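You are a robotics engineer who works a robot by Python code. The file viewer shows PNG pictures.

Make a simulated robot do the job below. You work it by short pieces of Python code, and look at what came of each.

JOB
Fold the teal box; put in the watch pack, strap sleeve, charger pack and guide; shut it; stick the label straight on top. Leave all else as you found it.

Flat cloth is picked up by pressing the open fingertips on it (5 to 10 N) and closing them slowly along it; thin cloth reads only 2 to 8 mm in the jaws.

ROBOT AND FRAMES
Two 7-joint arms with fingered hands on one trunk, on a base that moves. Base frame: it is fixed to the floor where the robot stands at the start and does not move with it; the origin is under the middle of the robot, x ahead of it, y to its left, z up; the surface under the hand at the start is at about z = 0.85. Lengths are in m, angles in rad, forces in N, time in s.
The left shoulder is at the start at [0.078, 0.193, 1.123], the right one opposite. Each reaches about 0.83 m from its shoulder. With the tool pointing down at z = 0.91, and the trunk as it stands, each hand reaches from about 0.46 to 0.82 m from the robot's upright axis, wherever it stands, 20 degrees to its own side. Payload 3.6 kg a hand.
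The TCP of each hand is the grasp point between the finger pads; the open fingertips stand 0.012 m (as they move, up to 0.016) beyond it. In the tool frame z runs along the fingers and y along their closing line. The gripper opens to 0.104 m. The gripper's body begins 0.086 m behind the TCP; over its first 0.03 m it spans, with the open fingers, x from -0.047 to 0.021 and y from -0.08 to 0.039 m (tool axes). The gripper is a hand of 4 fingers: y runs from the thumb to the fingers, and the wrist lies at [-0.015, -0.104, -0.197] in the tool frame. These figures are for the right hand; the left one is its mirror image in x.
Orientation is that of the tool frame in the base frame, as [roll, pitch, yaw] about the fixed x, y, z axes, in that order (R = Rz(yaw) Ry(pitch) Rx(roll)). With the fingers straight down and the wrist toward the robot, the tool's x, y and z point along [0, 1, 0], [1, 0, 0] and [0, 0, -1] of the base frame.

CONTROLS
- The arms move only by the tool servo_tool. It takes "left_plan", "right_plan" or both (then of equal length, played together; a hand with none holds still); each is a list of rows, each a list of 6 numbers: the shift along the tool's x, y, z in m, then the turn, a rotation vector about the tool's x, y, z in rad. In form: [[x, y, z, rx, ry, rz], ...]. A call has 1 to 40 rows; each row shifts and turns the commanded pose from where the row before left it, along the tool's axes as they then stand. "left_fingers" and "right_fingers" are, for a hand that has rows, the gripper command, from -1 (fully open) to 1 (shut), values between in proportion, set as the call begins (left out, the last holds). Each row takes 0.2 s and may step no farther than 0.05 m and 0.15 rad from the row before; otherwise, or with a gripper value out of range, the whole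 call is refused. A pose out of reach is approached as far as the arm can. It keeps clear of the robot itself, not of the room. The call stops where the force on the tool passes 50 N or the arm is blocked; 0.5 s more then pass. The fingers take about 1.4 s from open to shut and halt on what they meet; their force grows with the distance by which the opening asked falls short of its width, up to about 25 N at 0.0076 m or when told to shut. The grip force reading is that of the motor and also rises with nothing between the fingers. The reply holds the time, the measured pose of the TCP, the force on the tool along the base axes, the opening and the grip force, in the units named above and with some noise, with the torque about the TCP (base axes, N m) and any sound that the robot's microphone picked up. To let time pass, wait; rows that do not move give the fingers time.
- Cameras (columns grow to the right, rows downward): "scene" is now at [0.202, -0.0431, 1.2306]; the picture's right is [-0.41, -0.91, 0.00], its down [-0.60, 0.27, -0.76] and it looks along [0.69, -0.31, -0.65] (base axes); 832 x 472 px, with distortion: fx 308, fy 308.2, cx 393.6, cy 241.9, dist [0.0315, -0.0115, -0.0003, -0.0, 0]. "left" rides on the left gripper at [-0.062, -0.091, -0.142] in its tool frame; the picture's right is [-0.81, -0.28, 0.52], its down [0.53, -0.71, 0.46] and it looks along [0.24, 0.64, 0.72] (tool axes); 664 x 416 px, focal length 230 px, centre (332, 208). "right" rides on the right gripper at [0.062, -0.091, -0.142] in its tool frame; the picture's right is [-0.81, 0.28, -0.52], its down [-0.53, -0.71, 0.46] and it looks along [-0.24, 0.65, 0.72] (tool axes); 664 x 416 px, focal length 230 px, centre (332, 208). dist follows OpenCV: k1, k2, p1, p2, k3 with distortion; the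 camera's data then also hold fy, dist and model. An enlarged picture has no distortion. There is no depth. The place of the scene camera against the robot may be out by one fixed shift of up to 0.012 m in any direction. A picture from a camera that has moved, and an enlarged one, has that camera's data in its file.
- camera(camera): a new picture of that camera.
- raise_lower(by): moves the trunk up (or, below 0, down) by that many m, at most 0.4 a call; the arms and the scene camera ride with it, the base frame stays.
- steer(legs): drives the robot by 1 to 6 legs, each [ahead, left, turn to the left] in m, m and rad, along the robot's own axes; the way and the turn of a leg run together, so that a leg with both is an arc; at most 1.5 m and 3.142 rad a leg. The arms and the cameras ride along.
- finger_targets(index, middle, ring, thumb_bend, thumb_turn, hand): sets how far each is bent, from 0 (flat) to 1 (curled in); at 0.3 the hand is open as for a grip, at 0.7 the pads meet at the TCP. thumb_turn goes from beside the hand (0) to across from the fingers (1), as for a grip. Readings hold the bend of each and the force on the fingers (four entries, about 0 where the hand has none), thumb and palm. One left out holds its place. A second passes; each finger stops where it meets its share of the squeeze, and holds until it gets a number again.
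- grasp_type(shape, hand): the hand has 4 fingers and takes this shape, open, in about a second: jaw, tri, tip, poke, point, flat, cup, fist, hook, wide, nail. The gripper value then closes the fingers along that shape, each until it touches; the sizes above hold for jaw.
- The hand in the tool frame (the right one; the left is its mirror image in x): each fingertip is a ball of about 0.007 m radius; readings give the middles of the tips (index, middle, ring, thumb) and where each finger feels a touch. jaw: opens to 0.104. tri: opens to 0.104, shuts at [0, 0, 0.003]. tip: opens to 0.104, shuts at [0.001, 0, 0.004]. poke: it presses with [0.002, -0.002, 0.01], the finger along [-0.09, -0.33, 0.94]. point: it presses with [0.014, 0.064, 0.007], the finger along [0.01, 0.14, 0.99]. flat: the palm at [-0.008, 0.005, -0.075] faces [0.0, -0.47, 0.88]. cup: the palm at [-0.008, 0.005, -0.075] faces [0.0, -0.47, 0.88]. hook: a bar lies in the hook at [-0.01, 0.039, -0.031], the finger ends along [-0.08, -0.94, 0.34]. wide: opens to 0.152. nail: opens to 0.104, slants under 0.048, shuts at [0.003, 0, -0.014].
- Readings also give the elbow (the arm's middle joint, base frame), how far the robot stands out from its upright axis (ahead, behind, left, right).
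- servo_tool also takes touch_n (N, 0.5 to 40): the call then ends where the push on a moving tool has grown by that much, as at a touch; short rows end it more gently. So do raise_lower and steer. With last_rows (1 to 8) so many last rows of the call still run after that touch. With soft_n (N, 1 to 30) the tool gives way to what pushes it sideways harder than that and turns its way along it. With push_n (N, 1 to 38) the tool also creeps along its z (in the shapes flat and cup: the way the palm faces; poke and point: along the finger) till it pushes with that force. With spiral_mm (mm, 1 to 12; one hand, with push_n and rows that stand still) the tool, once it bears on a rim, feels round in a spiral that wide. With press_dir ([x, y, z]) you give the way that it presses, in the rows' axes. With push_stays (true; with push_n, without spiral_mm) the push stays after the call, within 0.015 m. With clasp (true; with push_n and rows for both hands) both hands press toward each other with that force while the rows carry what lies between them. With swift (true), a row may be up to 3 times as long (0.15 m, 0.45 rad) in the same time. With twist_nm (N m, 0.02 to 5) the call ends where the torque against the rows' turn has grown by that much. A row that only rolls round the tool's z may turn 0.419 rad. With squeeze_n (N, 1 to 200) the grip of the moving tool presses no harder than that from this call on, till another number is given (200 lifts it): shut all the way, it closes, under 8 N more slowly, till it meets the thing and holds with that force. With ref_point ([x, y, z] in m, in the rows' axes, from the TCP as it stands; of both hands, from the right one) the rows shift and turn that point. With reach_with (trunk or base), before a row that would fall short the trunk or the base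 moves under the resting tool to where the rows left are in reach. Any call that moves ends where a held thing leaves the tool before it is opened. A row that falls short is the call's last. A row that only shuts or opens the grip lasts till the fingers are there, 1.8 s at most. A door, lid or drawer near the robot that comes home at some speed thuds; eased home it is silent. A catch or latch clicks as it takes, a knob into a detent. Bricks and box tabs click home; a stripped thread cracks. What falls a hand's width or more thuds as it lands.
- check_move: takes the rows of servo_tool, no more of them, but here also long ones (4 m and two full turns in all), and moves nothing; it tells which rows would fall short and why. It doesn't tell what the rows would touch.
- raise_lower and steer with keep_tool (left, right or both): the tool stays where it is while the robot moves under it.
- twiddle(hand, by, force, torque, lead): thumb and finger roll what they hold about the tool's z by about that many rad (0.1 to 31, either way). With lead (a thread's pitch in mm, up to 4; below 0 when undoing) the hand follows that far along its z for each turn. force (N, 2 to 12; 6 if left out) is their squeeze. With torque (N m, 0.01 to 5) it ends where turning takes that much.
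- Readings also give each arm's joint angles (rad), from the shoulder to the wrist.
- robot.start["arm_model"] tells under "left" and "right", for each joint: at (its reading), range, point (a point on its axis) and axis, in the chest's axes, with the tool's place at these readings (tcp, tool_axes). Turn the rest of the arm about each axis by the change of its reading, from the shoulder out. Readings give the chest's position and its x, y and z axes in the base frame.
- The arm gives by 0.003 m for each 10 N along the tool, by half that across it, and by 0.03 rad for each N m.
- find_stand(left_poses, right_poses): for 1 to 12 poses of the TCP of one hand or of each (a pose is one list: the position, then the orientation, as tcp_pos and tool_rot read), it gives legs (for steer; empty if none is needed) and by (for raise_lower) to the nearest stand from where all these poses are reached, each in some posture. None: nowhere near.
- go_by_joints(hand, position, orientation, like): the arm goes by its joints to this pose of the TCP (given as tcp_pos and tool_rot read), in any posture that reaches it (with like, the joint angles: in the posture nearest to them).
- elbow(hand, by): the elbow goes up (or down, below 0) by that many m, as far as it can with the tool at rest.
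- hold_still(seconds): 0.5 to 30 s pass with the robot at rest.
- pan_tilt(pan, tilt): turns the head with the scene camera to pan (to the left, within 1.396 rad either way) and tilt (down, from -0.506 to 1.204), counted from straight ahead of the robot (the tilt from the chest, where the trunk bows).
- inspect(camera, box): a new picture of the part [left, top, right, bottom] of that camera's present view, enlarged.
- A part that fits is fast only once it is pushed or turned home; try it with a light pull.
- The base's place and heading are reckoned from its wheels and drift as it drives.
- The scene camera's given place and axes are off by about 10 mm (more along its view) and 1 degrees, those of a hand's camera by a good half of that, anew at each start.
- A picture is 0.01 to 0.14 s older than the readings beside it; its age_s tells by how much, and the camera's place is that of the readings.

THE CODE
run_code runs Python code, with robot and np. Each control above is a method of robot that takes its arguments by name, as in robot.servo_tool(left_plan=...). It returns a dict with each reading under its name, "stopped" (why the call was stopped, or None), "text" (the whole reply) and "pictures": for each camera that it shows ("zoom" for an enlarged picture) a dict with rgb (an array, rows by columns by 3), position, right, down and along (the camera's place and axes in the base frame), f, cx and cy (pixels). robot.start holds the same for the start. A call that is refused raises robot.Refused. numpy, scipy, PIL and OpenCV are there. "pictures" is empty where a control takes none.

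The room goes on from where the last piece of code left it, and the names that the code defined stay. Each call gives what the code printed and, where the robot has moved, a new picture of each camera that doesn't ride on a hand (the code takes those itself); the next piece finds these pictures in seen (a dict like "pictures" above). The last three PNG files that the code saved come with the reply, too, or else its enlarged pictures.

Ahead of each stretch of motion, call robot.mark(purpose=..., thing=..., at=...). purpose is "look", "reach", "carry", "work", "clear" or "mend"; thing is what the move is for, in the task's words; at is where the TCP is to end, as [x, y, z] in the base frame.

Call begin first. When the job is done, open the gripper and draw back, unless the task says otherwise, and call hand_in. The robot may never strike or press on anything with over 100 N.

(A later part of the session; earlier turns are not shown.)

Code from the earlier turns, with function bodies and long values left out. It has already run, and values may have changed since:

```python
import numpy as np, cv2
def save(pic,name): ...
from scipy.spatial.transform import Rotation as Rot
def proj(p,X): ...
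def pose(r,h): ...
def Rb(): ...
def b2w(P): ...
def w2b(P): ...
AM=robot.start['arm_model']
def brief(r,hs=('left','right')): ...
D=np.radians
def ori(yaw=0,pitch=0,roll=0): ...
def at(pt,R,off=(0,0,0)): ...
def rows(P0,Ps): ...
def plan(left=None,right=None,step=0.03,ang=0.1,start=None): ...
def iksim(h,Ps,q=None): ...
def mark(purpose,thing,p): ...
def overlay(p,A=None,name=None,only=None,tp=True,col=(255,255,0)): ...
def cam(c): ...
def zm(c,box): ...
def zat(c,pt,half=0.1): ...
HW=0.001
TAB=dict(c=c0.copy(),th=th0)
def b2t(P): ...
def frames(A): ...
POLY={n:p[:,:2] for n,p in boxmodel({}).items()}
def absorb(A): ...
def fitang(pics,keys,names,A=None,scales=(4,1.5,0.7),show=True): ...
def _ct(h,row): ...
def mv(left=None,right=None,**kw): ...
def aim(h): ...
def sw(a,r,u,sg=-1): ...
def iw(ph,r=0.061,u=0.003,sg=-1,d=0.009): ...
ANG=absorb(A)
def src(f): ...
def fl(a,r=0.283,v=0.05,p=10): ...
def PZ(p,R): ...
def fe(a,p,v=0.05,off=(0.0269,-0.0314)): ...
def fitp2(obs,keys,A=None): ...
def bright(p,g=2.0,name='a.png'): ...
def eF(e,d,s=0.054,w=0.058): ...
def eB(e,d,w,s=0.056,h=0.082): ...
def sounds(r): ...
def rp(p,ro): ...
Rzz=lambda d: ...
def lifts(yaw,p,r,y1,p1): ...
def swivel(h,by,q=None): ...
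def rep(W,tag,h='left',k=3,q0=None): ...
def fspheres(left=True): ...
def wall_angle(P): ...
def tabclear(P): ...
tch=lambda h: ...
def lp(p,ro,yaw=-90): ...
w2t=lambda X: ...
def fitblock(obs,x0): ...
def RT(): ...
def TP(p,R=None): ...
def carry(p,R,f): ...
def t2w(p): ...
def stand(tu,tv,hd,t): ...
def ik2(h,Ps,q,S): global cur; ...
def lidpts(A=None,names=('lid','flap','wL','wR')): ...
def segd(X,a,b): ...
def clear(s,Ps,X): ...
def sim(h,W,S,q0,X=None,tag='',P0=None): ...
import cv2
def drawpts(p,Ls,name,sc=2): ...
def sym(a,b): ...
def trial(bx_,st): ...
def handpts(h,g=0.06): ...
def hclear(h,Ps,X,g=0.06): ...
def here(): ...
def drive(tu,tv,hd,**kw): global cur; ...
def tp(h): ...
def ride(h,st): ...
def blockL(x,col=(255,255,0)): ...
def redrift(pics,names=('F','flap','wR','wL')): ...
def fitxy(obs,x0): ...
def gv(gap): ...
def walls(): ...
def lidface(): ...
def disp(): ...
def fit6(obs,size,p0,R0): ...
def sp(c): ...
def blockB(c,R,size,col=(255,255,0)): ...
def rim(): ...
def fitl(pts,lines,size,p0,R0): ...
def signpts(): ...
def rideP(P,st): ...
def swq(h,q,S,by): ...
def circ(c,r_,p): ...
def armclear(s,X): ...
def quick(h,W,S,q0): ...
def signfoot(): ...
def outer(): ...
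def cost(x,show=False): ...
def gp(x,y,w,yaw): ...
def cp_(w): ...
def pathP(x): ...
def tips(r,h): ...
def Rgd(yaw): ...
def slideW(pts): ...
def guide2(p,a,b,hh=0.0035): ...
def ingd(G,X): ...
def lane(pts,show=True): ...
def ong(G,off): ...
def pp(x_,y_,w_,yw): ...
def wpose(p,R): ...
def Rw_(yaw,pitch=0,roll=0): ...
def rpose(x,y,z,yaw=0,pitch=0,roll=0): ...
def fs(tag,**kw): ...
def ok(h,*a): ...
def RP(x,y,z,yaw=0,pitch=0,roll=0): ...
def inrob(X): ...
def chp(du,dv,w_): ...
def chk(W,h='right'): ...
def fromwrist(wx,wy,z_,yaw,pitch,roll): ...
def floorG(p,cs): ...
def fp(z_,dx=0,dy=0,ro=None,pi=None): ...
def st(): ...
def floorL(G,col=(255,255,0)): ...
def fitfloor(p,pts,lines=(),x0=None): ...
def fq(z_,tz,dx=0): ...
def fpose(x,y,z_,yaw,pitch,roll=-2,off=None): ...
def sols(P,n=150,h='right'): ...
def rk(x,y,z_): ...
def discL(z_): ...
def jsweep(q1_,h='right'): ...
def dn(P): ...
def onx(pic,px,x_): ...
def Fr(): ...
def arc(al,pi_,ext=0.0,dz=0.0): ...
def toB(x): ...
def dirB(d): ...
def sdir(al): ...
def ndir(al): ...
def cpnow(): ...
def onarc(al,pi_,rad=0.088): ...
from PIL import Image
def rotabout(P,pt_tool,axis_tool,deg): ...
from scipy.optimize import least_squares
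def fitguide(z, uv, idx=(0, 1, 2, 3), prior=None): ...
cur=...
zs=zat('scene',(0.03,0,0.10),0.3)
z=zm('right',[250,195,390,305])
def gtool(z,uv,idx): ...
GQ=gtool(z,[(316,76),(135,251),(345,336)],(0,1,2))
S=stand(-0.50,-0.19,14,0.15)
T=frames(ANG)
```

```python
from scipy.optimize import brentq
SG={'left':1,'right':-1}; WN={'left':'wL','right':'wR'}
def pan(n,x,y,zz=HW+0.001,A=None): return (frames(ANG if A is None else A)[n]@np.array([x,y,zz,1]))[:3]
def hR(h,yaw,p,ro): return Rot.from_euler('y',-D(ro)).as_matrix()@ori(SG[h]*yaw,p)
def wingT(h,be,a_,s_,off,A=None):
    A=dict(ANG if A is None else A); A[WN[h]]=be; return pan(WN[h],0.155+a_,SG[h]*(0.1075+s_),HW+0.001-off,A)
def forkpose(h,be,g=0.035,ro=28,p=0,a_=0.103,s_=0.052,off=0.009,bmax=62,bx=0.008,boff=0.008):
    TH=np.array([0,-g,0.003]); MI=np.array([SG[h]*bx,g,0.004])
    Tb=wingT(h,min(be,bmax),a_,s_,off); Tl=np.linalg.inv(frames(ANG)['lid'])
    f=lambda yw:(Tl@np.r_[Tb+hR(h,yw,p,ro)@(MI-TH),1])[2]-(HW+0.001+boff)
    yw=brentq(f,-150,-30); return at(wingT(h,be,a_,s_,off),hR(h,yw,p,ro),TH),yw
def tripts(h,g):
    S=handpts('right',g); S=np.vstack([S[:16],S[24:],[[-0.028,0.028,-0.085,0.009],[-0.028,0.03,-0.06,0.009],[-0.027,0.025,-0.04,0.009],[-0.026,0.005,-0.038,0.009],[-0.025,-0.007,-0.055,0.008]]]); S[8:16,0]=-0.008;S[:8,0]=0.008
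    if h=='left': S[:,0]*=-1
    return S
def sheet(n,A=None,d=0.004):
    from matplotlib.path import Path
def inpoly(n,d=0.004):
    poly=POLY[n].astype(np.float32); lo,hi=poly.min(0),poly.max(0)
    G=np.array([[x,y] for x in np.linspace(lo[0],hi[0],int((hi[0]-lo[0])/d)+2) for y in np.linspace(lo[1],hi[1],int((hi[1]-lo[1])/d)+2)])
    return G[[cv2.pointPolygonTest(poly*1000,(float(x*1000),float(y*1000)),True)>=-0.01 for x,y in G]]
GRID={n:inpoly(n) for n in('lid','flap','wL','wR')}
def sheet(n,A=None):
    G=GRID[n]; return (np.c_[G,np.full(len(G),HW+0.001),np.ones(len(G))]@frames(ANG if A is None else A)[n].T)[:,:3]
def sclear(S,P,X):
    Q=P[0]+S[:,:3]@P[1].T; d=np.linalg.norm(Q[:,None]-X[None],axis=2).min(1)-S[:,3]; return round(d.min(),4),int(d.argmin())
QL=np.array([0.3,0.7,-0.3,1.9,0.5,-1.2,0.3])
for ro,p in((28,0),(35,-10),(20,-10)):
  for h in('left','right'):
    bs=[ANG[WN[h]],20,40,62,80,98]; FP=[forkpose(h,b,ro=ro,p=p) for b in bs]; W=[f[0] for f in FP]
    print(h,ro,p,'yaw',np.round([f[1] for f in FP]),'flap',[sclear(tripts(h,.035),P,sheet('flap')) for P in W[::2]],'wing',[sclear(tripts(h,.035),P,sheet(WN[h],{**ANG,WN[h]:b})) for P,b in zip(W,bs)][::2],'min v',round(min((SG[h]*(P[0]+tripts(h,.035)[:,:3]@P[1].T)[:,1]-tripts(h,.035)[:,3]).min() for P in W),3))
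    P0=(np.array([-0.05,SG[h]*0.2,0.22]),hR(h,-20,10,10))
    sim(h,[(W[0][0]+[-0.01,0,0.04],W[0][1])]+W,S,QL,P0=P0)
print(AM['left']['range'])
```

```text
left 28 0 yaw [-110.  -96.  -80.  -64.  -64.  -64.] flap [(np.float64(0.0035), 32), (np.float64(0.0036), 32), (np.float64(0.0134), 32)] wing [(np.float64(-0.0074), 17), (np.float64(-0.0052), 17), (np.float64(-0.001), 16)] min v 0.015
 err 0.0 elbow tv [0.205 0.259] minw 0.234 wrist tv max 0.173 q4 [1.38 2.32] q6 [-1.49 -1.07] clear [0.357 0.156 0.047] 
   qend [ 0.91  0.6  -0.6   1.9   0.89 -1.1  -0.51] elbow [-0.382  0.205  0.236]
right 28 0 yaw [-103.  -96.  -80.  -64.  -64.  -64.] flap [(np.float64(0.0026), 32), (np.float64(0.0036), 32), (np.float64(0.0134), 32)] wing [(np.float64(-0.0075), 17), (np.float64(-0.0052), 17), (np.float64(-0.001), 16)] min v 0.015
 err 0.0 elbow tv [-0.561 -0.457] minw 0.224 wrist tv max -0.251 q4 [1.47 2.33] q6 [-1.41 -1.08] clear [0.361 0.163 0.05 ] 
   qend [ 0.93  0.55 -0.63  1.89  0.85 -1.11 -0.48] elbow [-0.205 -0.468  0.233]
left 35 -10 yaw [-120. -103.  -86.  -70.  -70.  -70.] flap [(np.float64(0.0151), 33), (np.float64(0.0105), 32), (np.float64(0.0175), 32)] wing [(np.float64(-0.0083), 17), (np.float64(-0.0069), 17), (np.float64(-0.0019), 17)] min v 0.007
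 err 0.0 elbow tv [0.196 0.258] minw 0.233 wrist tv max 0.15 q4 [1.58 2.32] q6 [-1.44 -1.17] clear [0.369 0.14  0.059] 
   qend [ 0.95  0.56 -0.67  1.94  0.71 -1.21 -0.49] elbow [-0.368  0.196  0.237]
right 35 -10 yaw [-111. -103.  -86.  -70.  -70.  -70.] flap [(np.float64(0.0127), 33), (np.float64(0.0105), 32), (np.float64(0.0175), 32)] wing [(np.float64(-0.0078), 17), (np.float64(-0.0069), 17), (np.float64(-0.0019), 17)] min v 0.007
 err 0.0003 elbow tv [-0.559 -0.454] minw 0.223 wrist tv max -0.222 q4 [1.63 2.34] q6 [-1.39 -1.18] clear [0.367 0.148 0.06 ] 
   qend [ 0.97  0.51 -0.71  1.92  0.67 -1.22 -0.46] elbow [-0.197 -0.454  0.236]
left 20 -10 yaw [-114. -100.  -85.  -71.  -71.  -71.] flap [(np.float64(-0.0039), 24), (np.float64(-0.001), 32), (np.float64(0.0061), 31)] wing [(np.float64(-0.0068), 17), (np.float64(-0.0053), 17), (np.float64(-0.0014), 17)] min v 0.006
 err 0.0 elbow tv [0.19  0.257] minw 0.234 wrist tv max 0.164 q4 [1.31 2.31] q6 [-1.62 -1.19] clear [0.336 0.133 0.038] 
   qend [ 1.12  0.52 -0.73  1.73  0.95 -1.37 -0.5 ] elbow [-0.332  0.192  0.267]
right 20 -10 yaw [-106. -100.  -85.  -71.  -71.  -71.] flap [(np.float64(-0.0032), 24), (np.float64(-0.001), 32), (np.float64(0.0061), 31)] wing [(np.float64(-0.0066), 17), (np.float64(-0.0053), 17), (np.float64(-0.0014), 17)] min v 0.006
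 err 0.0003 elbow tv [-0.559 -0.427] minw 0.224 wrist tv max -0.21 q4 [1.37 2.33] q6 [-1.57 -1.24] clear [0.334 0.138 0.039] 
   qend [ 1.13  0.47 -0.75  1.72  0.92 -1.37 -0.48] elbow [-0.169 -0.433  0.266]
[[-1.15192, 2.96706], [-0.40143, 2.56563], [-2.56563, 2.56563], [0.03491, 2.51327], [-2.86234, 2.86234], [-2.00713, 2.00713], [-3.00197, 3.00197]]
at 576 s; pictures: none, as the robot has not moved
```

```python
S0=(-0.50,-0.19,14)
def unride(P,st):
    x,y,hh=cur['robot x, y, heading']; Rz=Rot.from_euler('z',TAB['th']+D(st[2])-hh).as_matrix(); B=t2w((st[0],st[1],0)); B[2]=0
    return w2b(np.array([x,y,0])+Rz.T@(b2w(P[0])-B)),Rb().T@Rz.T@Rb()@P[1]
PRc=(np.array([-0.045,-0.02,0.185]),ori(-6,22)); PLc=(np.array([-0.02,0.17,0.235]),hR('left',-70,0,32))
WR=[RP(0.27,-0.36,0.72,75,-25),RP(0.36,-0.24,0.88,38,0),unride(PRc,S0)]; WL=[unride(PLc,S0)]
P0,Ps=plan(WL,WR,0.04,0.12,{h:aim(h) for h in SG})
for h in SG:
    s=iksim(h,Ps[h]); print(h,len(s))
    for x,P in list(zip(s,Ps[h]))[::4]+[(s[-1],Ps[h][-1])]: print(np.round(x[0],2),round(x[2],4),'elbow t',np.round(b2t(x[1][3]),3),'tcp t',np.round(b2t(P[0]),3))
    if h=='right': qR=s[-1][0]
print(robot.check_move(**{h+'_plan':rows(P0[h],Ps[h]) for h in SG})['text'][:400])
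GE=GQ[[1,2]].mean(0)
Pp=at((0.047,-0.019,0.004),ori(-6,25),GE); print(Pp[0])
s=sim('right',[(Pp[0]+[0,0,0.08],Pp[1]),Pp],S,qR,P0=PRc); X=np.vstack([walls(),lidface(),sheet('flap')])
for g in(0.009,0.032): print(sclear(tripts('right',g),Pp,X),sclear(tripts('right',g),(Pp[0]+[0,0,0.08],Pp[1]),X))
print(armclear(s,X).min())
```

```text
left 20
[ 0.5   0.83 -0.3   2.09  0.66 -1.47  0.51] 0.0003 elbow t [-1.043 -0.181  0.229] tcp t [-0.724 -0.024  0.102]
[ 0.52  0.88 -0.31  2.15  0.7  -1.37  0.33] 0.0002 elbow t [-1.049 -0.175  0.24 ] tcp t [-0.705 -0.027  0.13 ]
[ 0.55  0.92 -0.32  2.19  0.78 -1.26  0.12] 0.0 elbow t [-1.054 -0.167  0.252] tcp t [-0.686 -0.03   0.158]
[ 0.6   0.96 -0.34  2.21  0.9  -1.14 -0.12] 0.0 elbow t [-1.056 -0.159  0.265] tcp t [-0.666 -0.033  0.186]
[ 0.67  0.98 -0.36  2.19  1.06 -1.05 -0.4 ] 0.0 elbow t [-1.055 -0.149  0.277] tcp t [-0.647 -0.036  0.214]
[ 0.73  0.99 -0.38  2.15  1.21 -1.02 -0.64] 0.0 elbow t [-1.049 -0.141  0.285] tcp t [-0.632 -0.038  0.235]
right 20
[ 0.33  0.85 -1.    1.32  0.67 -0.77 -1.04] 0.0 elbow t [-0.416 -0.725  0.21 ] tcp t [-0.34  -0.586 -0.234]
[ 0.35  1.08 -0.83  1.6   1.15 -0.84 -0.97] 0.0 elbow t [-0.377 -0.75   0.268] tcp t [-0.329 -0.531 -0.131]
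[ 0.3   1.18 -0.66  1.9   1.15 -0.74 -0.46] 0.0 elbow t [-0.368 -0.767  0.299] tcp t [-0.352 -0.448 -0.04 ]
[ 0.27  1.09 -0.49  2.18  0.74 -0.83  0.26] 0.0002 elbow t [-0.378 -0.761  0.276] tcp t [-0.386 -0.36   0.048]
[ 0.47  0.54 -0.62  2.35  0.06 -1.43  0.65] 0.0 elbow t [-0.443 -0.642  0.168] tcp t [-0.449 -0.253  0.127]
[ 0.66  0.13 -0.84  2.19 -0.43 -1.72  0.79] 0.0001 elbow t [-0.506 -0.517  0.154] tcp t [-0.496 -0.173  0.185]
every row is in reach
left fingertips at the last pose, as now bent (base frame): [[-0.035, -0.038, 1.087], [-0.029, -0.025, 1.096], [-0.093, -0.001, 1.144], [-0.116, 0.023, 1.074]]
right fingertips at the last pose, as now bent (base frame): [[0.027, -0.157, 1.033], [0.037, -0.169, 1.034], [0.019, -0.203, 1.095], [0.022, -0.171, 1.03]]
[ 0.0269 -0.0181  0.061 ]
 err 0.0 elbow tv [-0.366 -0.355] minw 0.149 wrist tv max -0.111 q4 [1.71 2.09] q6 [-1.61 -1.22] clear [0.383 0.222 0.089] 
   qend [ 0.62  0.16 -0.85  1.71 -0.52 -1.22  1.05] elbow [-0.292 -0.366  0.149]
(np.float64(0.0179), 3) (np.float64(0.0194), 3)
(np.float64(0.0076), 0) (np.float64(0.0105), 3)
0.09638414503290572
at 576 s; pictures: scene
```

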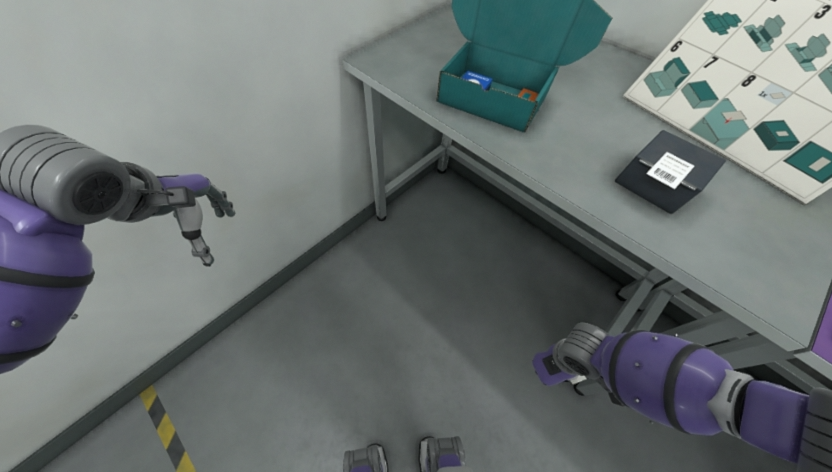

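```python
mark('carry','guide',WR[-1][0])
r=mv(left=WL,right=WR,step=0.04,ang=0.12)
if not r['stopped'] and cur['right_finger forces'][4]>10:
    mark('carry','guide',PRc[0])
    cur=robot.pan_tilt(pan=0,tilt=0.62) if False else cur
    r=drive(*S0); brief(cur)
z=zm('right',[250,195,390,305]); bright(z,1.3,'a.png')
```

```text
left tcp(b) [-0.587   0.1703  0.2356] F(b) [ 0.5 -0.7  1.5] gap 0.0851 ff [0.0, 0.0, 0.0, 0.0, 0.0, 0.0] elbow(b) [-1.02   0.175  0.286] q [0.731, 0.993, -0.382, 2.161, 1.203, -1.009, -0.634]
right tcp(b) [-0.4884  0.0072  0.1844] F(b) [ 0.6 -0.2  0.3] gap 0.0 ff [14.2, 10.0, 0.1, 0.0, 24.4, 0.0] elbow(b) [-0.587 -0.32   0.152] q [0.646, 0.117, -0.82, 2.189, -0.443, -1.71, 0.77]
[]
stand [-0.494 -0.178 13.808] stopped None None
left tcp(b) [-0.0107  0.1743  0.2348] F(b) [ 0.2  0.6 -0.1] gap 0.0851 ff [0.0, 0.0, 0.0, 0.1, 0.0, 0.0] elbow(b) [-0.346  0.442  0.287] q [0.731, 0.993, -0.382, 2.161, 1.203, -1.009, -0.634]
right tcp(b) [-0.036  -0.0166  0.1848] F(b) [0.1 0.6 0.2] gap 0.0 ff [13.5, 10.9, 0.1, 0.0, 24.5, 0.1] elbow(b) [-0.318 -0.213  0.151] q [0.646, 0.117, -0.819, 2.189, -0.44, -1.71, 0.77]
at 584 s; pictures: scene, a.png
```

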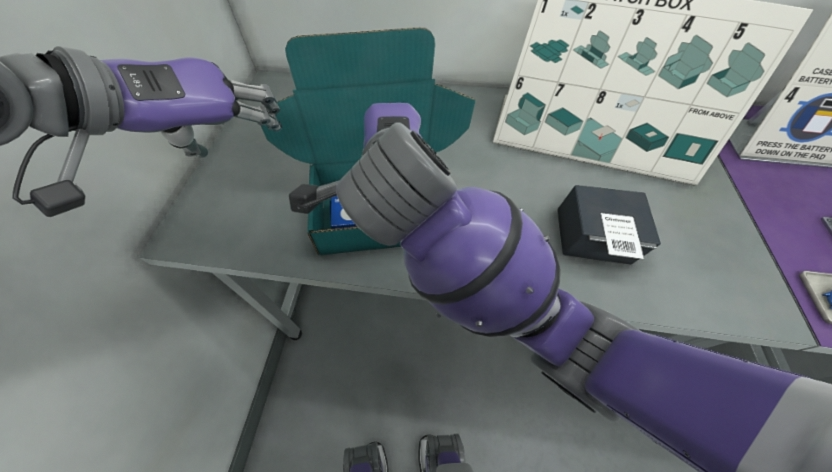

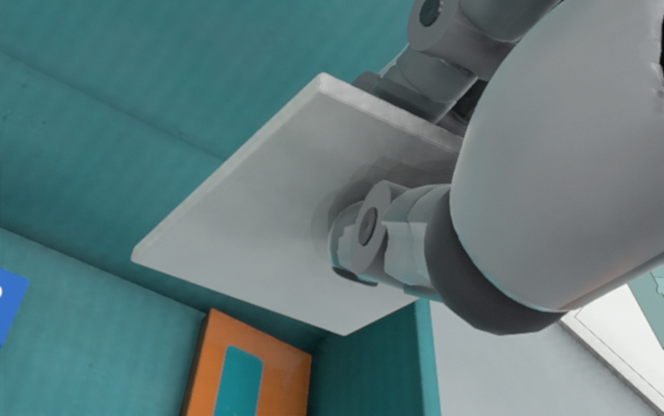

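```python
GQ=gtool(z,[(319,84),(132,261),(346,335)],(0,1,2))
zs=zat('scene',(0.03,0,0.12),0.3); pr=cam('right'); pl=cam('left')
redrift([zs,pr,pl]); print(here()); 
ims=[overlay(p,only=['F','flap','wR','wL','lid','base']) for p in(zs,pr,pl)]
Image.fromarray(ims[0]).save('a.png'); Image.fromarray(ims[1]).resize((1328,832)).save('b.png'); Image.fromarray(ims[2]).resize((1328,832)).save('c.png')
```

```text
[[ 0.0293 -0.006  -0.0291]
 [ 0.0295 -0.0113  0.0598]
 [-0.0287 -0.0015  0.0605]
 [-0.0289  0.0037 -0.0283]] [ 3.4  0.4 -9.6] [ 0.   0.  -0.1 -0.   0.1  0.   0.1  0.   0.1 -0.4  0.1  0.  -0.3]
{'du': 7.2, 'dv': -0.2, 'yaw': -0.5} inliers 141 of 525
[-0.5   -0.183 14.287]
at 584 s; pictures: a.png, b.png, c.png
```

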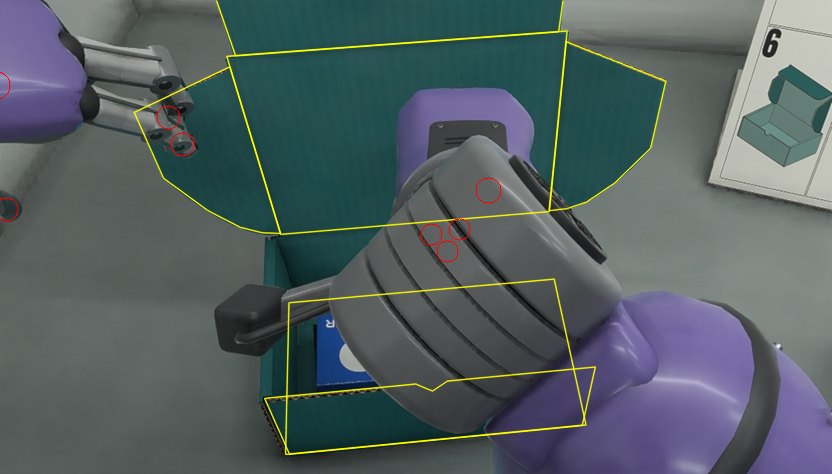

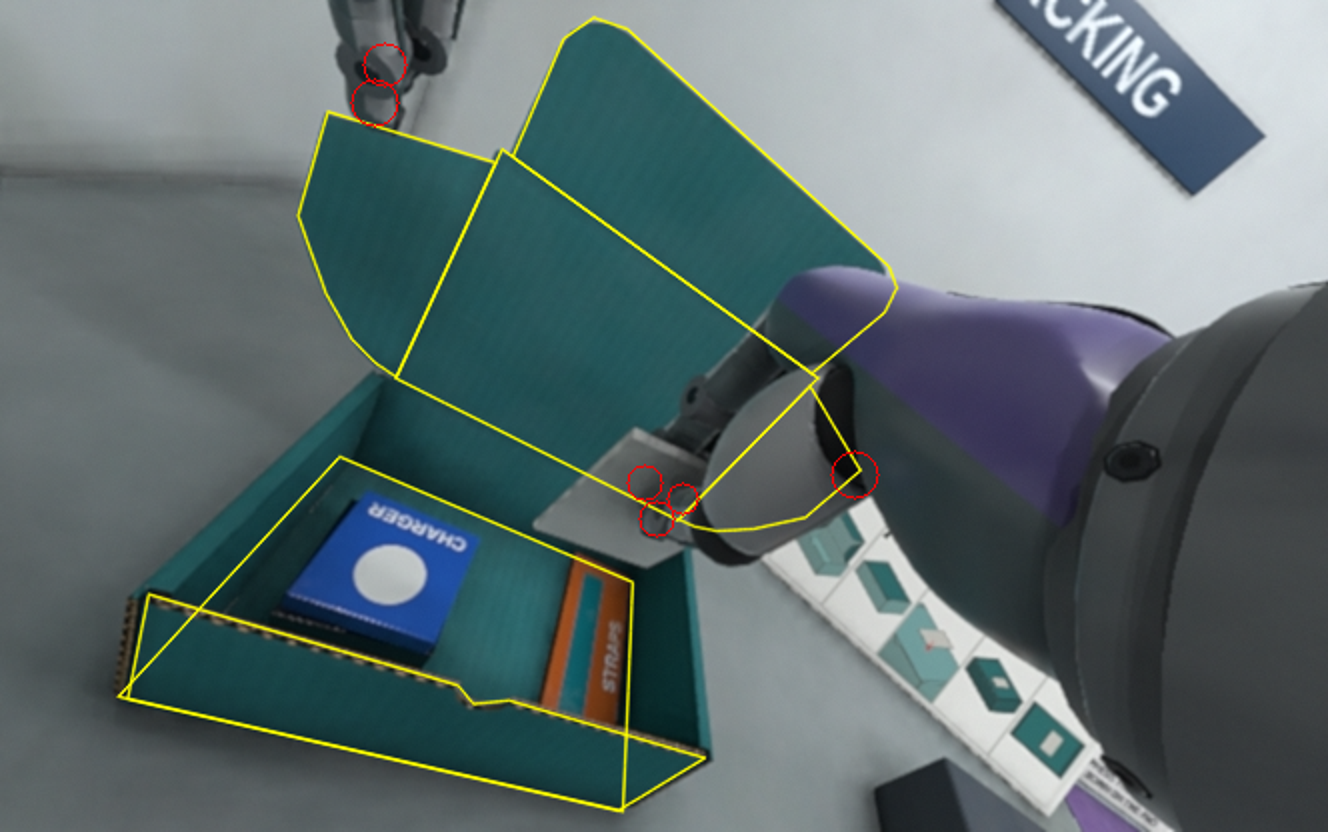

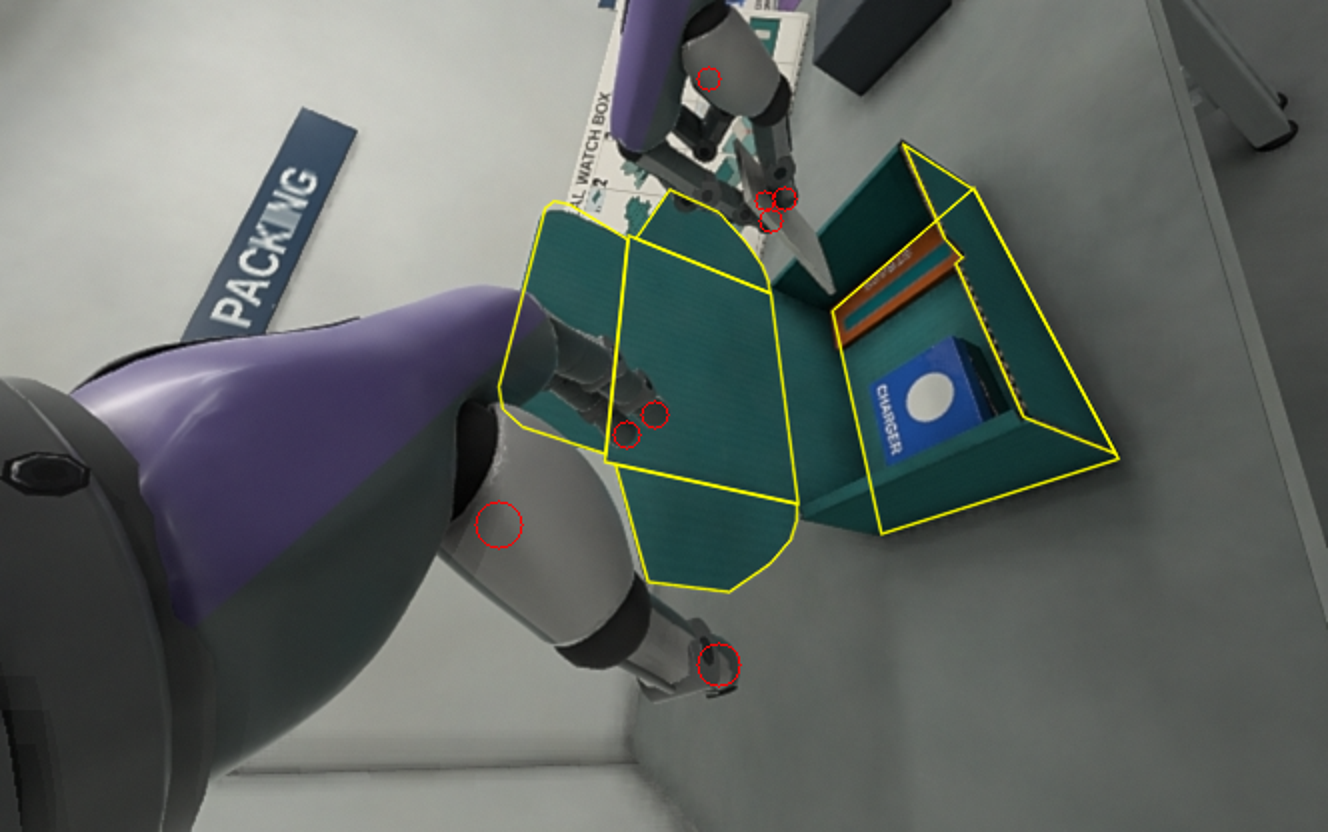

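```python
gx=GQ[0]-GQ[3]; gx/=np.linalg.norm(gx); gz=GQ[1]-GQ[0]; gz/=np.linalg.norm(gz); RG=np.stack([gx,np.cross(gz,gx),gz],1)
GE=GQ[[1,2]].mean(0)
Rp=ori(0,27)@RG.T
Pp=at((0.046,-0.019,0.001),Rp,GE); print(Pp[0])
X=np.vstack([walls(),lidface(),sheet('flap')])
W=[(Pp[0]+[-0.012,0,0.07],Rp),(Pp[0]+[0,0,0.014],Rp)]
for g in(0.009,0.032): print([sclear(tripts('right',g),P,X) for P in W+[Pp]])
print(chk(W+[Pp]))
mark('carry','guide',Pp[0])
r=mv(right=W,step=0.025,ang=0.08,quiet=True); print(r['stopped'])
if not r['stopped']:
    r=mv(right=[(Pp[0]+[0,0,-0.003],Rp)],step=0.004,touch_n=1.5)
pr=cam('right'); pl=cam('left'); Image.fromarray(pr['rgb']).resize((1328,832)).save('b.png'); save(zat('left',(0.0,-0.02,0.04),0.1),'c.png')
```

```text
[ 0.021  -0.0197  0.0561]
[(np.float64(0.0421), 3), (np.float64(0.0186), 21), (np.float64(0.0063), 22)]
[(np.float64(0.0294), 0), (np.float64(0.0119), 21), (np.float64(0.0035), 22)]
every row is in reach
None
STOPPED: stopped in row 5 (right hand): the force on the tool changed by as much as was asked; the commanded pose now lies on the row's line, as far along as the tool got
right tcp(b) [ 0.0209 -0.0191  0.0589] F(b) [-0.4  1.1  0.4] gap 0.0 ff [14.9, 10.7, 0.0, 0.0, 25.5, 0.0] elbow(b) [-0.348 -0.243  0.143] q [0.581, 0.213, -0.909, 1.742, -0.646, -1.204, 1.246]
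at 588 s; pictures: scene, b.png, c.png
```

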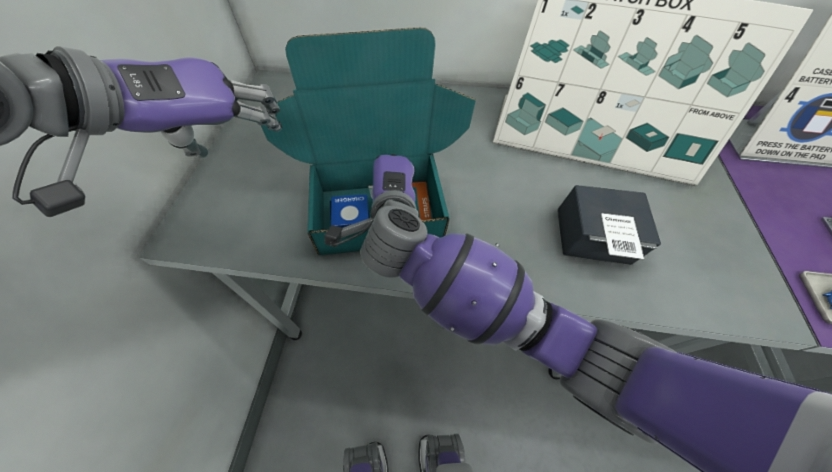

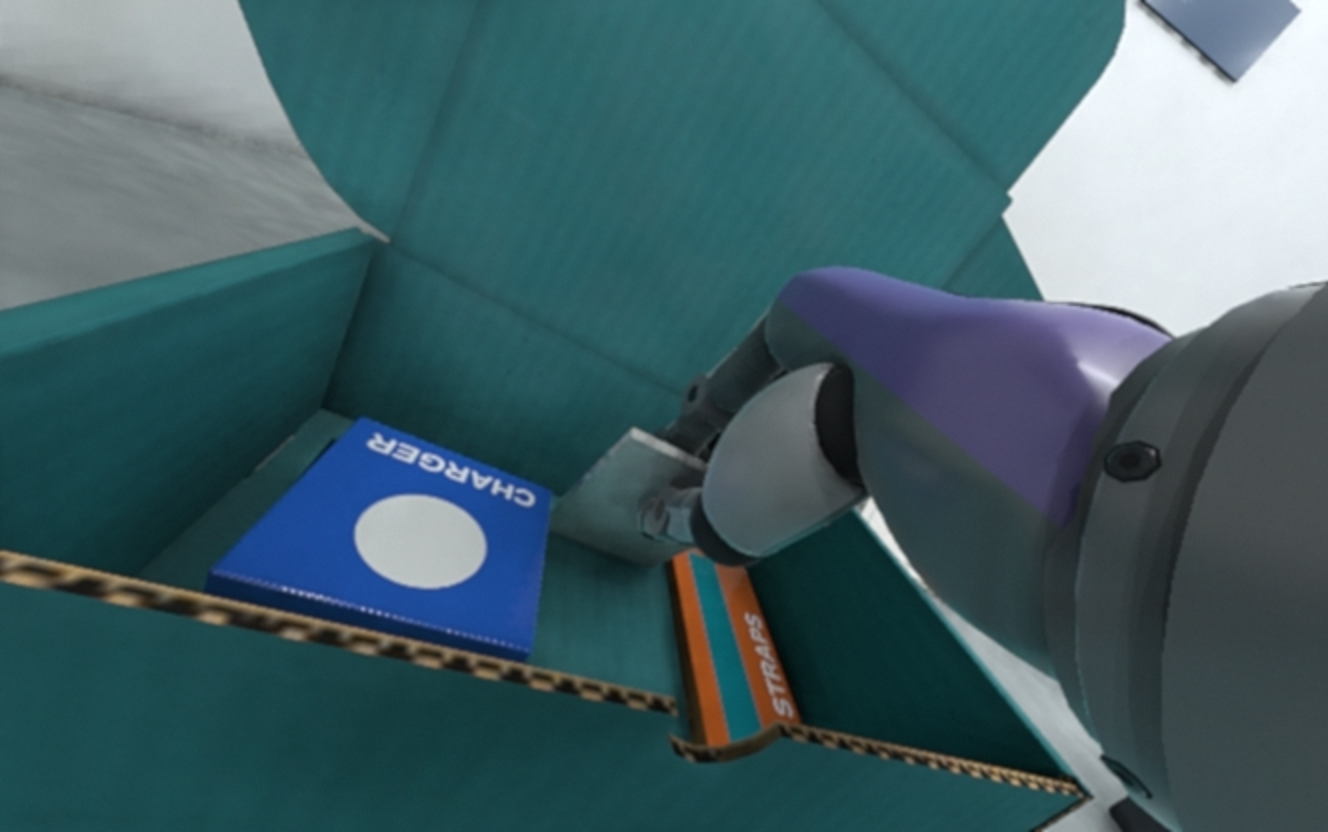

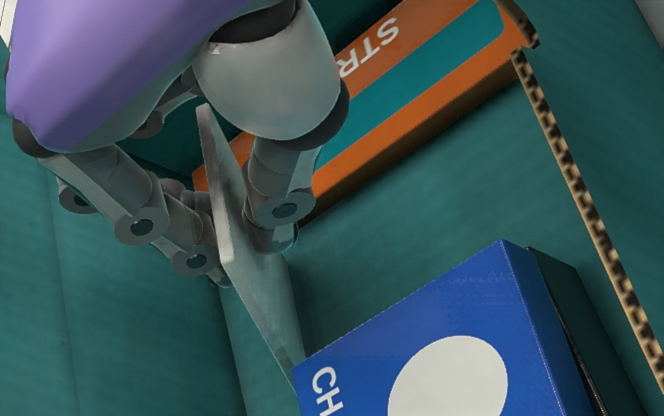

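```python
a=aim('right'); W=[(a[0]+[-0.002,0,0.001],a[1]),(a[0]+[-0.004,0,0.003],a[1]),(a[0]+[-0.008,0,0.007],a[1]),(a[0]+[-0.034,0,0.032],a[1]),(a[0]+[-0.05,0,0.06],a[1])]
mark('clear','guide',W[-1][0])
r=mv(right=W,step=0.009,right_fingers=gv(0.056),squeeze_n=12)
pr=cam('right'); Image.fromarray(pr['rgb']).resize((1328,832)).save('b.png'); save(zat('left',(0.0,-0.02,0.04),0.14),'c.png'); sounds(cur); print(cur['right_fingertips'])
```

```text
right tcp(b) [-0.0294 -0.02    0.1191] F(b) [-0.6 -0.7  0.1] gap 0.057 ff [0.0, 0.0, 0.0, 0.0, 0.1, 0.0] elbow(b) [-0.36  -0.247  0.141] q [0.529, 0.232, -0.922, 2.042, -0.642, -1.417, 1.093]
[]
[[0.009, 0.0349, 0.0043], [-0.0095, 0.0348, 0.004], [-0.0244, -0.0072, -0.056], [0.0, -0.0366, 0.0029]]
at 590 s; pictures: scene, b.png, c.png
```

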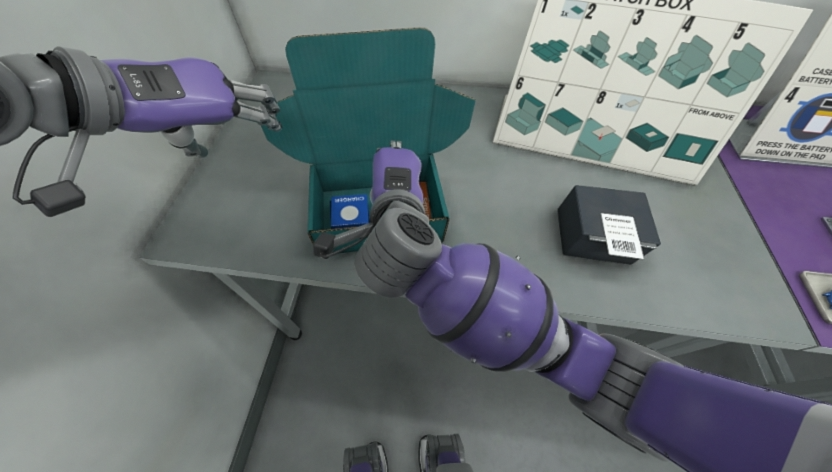

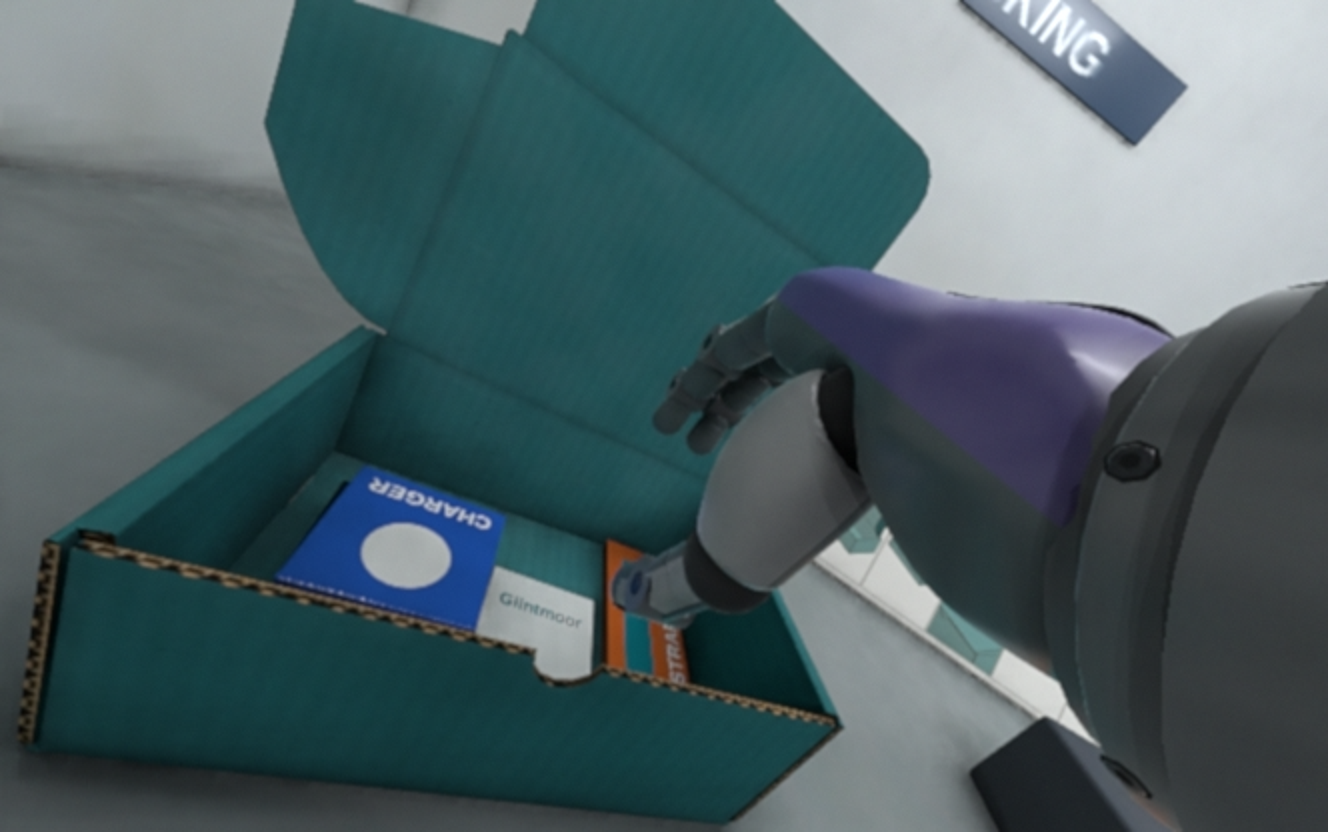

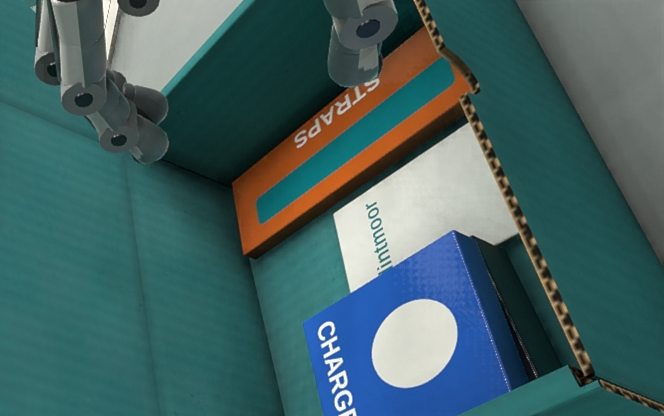

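```python
G0=0.0357; RO=33
def allsheets(A=None): return np.vstack([sheet(n,A) for n in GRID]+[walls()])
XA=allsheets()
EN={};WA={}
for h in SG:
    E,yw=forkpose(h,ANG[WN[h]],g=G0,ro=RO,off=0.021,boff=0.016,a_=0.106); EN[h]=E; s_=SG[h]
    pre=(E[0]+[-0.004,s_*0.022,0.028],E[1])
    mid=(np.array([0.035,s_*0.175,0.235]),hR(h,-100,0,RO))
    WA[h]=([ (np.array([-0.03,-0.07,0.19]),hR(h,-25,20,15)),(np.array([-0.005,-0.14,0.228]),hR(h,-68,5,28))] if h=='right' else [])+[mid,pre,E]
    print(h,round(yw),np.round(E[0],3))
P0,Ps=plan(WA['left'],WA['right'],0.025,0.1,{h:aim(h) for h in SG})
for h in SG:
    print(h,[sclear(tripts(h,0.05 if(h=='left' and i<6) else G0),P,XA) for i,P in enumerate(Ps[h])][::2],sclear(tripts(h,G0),Ps[h][-1],XA))
    s=iksim(h,Ps[h]); el=np.array([b2t(x[1][3]) for x in s]); print(len(s),max(x[2] for x in s),np.round(s[-1][0],2),'elbow tv',el[:,1].min(),el[:,1].max(),'armclear',armclear(s,XA).min())
print(robot.check_move(**{h+'_plan':rows(P0[h],Ps[h]) for h in SG})['text'][:200])
```

```text
left -132 [0.077 0.134 0.175]
right -123 [ 0.072 -0.132  0.177]
left [(np.float64(0.067), 8), (np.float64(0.0616), 8), (np.float64(0.0564), 8), (np.float64(0.0546), 8), (np.float64(0.0481), 8), (np.float64(0.0416), 8), (np.float64(0.0352), 8), (np.float64(0.0293), 8), (np.float64(0.0243), 8), (np.float64(0.0205), 8), (np.float64(0.0169), 8), (np.float64(0.0131), 8), (np.float64(0.0096), 16), (np.float64(0.0024), 33)] (np.float64(0.0024), 33)
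27 0.0002455692589384347 [ 1.31  0.55 -0.84  1.36  1.36 -1.53 -1.84] elbow tv 0.2081165754784417 0.28040085997191416 armclear 0.10248977254355686
right [(np.float64(0.023), 16), (np.float64(0.0412), 16), (np.float64(0.0606), 16), (np.float64(0.0706), 8), (np.float64(0.0663), 8), (np.float64(0.0628), 8), (np.float64(0.0591), 8), (np.float64(0.0566), 8), (np.float64(0.0503), 8), (np.float64(0.0426), 8), (np.float64(0.0344), 8), (np.float64(0.0185), 8), (np.float64(0.0092), 8), (np.float64(0.0029), 33)] (np.float64(0.0029), 33)
27 3.177265580279481e-05 [ 1.55  0.7  -1.31  1.44  1.67 -1.15 -1.65] elbow tv -0.5929901496738453 -0.40767232625204936 armclear 0.11196641979344167
every row is in reach
left fingertips at the last pose, as now bent (base frame): [[0.567, -0.061, 1.0], [0.578, -0.073, 1.007], [0.588, -0.042, 1.084], [0.628, 0.008, 1.041]]
right fingertips at the
at 590 s; pictures: scene
```

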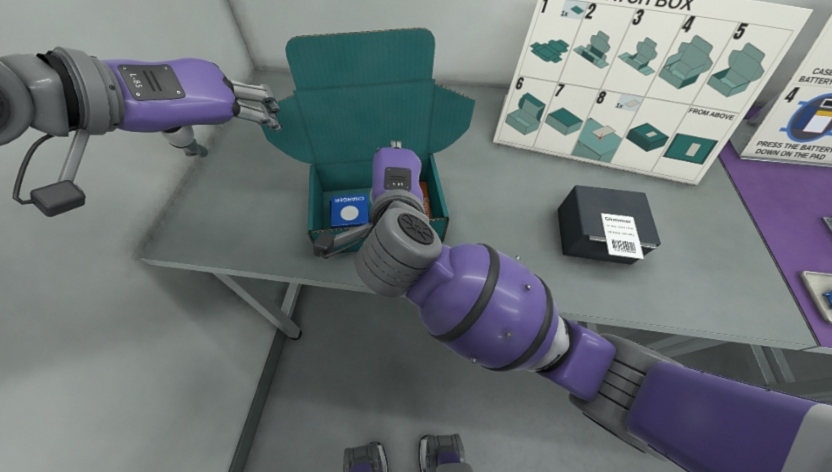

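```python
mark('reach','teal box: side wings of the lid',WA['right'][-2][0])
r=mv(left=WA['left'][:-1],right=WA['right'][:-1],step=0.035,ang=0.13,left_fingers=gv(0.056),right_fingers=gv(0.056),squeeze_n=25)
print(tp('left'),tp('right'),cur['left_fingertips'],cur['right_fingertips'])
zs=zat('scene',(0.03,0,0.15),0.3); pr=cam('right'); pl=cam('left')
A=dict(ANG);A.update(du=0,dv=0,yaw=0);A=fitang([zs,pl,pr],['du','dv','yaw','lid','flap','wR','wL'],['F','flap','wR','wL'],A)
ims=[overlay(p,A,only=['F','flap','wR','wL','lid']) for p in(zs,pr,pl)]
Image.fromarray(ims[0]).save('a.png'); Image.fromarray(ims[1]).resize((1328,832)).save('b.png'); Image.fromarray(ims[2]).resize((1328,832)).save('c.png')
```

```text
left tcp(b) [0.0735 0.1543 0.2021] F(b) [-0.6 -0.9 -0.4] gap 0.0568 ff [0.0, 0.0, 0.0, 0.1, 0.1, 0.0] elbow(b) [-0.214  0.345  0.325] q [1.34, 0.593, -0.81, 1.386, 1.403, -1.588, -1.841]
right tcp(b) [ 0.0671 -0.1585  0.2054] F(b) [ 0.3  0.3 -0.4] gap 0.057 ff [0.0, 0.1, 0.0, 0.0, 0.0, 0.0] elbow(b) [-0.224 -0.396  0.383] q [1.583, 0.764, -1.279, 1.478, 1.703, -1.21, -1.658]
(array([0.0127, 0.1076, 0.2021]), np.float64(-113.4), 'elbow', array([-0.313,  0.222,  0.325])) (array([ 0.0831, -0.1972,  0.2054]), np.float64(132.2), 'elbow', array([-0.141, -0.499,  0.383])) [[-0.0085, 0.0354, 0.0041], [0.009, 0.0348, 0.0037], [0.0253, -0.0072, -0.0569], [-0.0006, -0.0363, 0.0028]] [[0.009, 0.0349, 0.0043], [-0.0095, 0.0348, 0.004], [-0.0244, -0.0072, -0.056], [0.0, -0.0366, 0.0029]]
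{'du': 1.4, 'dv': -1.1, 'yaw': 0.7, 'lid': 1.8, 'flap': 4.8, 'wR': 17.1, 'wL': 1.6} inliers 158 of 529
at 595 s; pictures: scene, a.png, b.png, c.png
```

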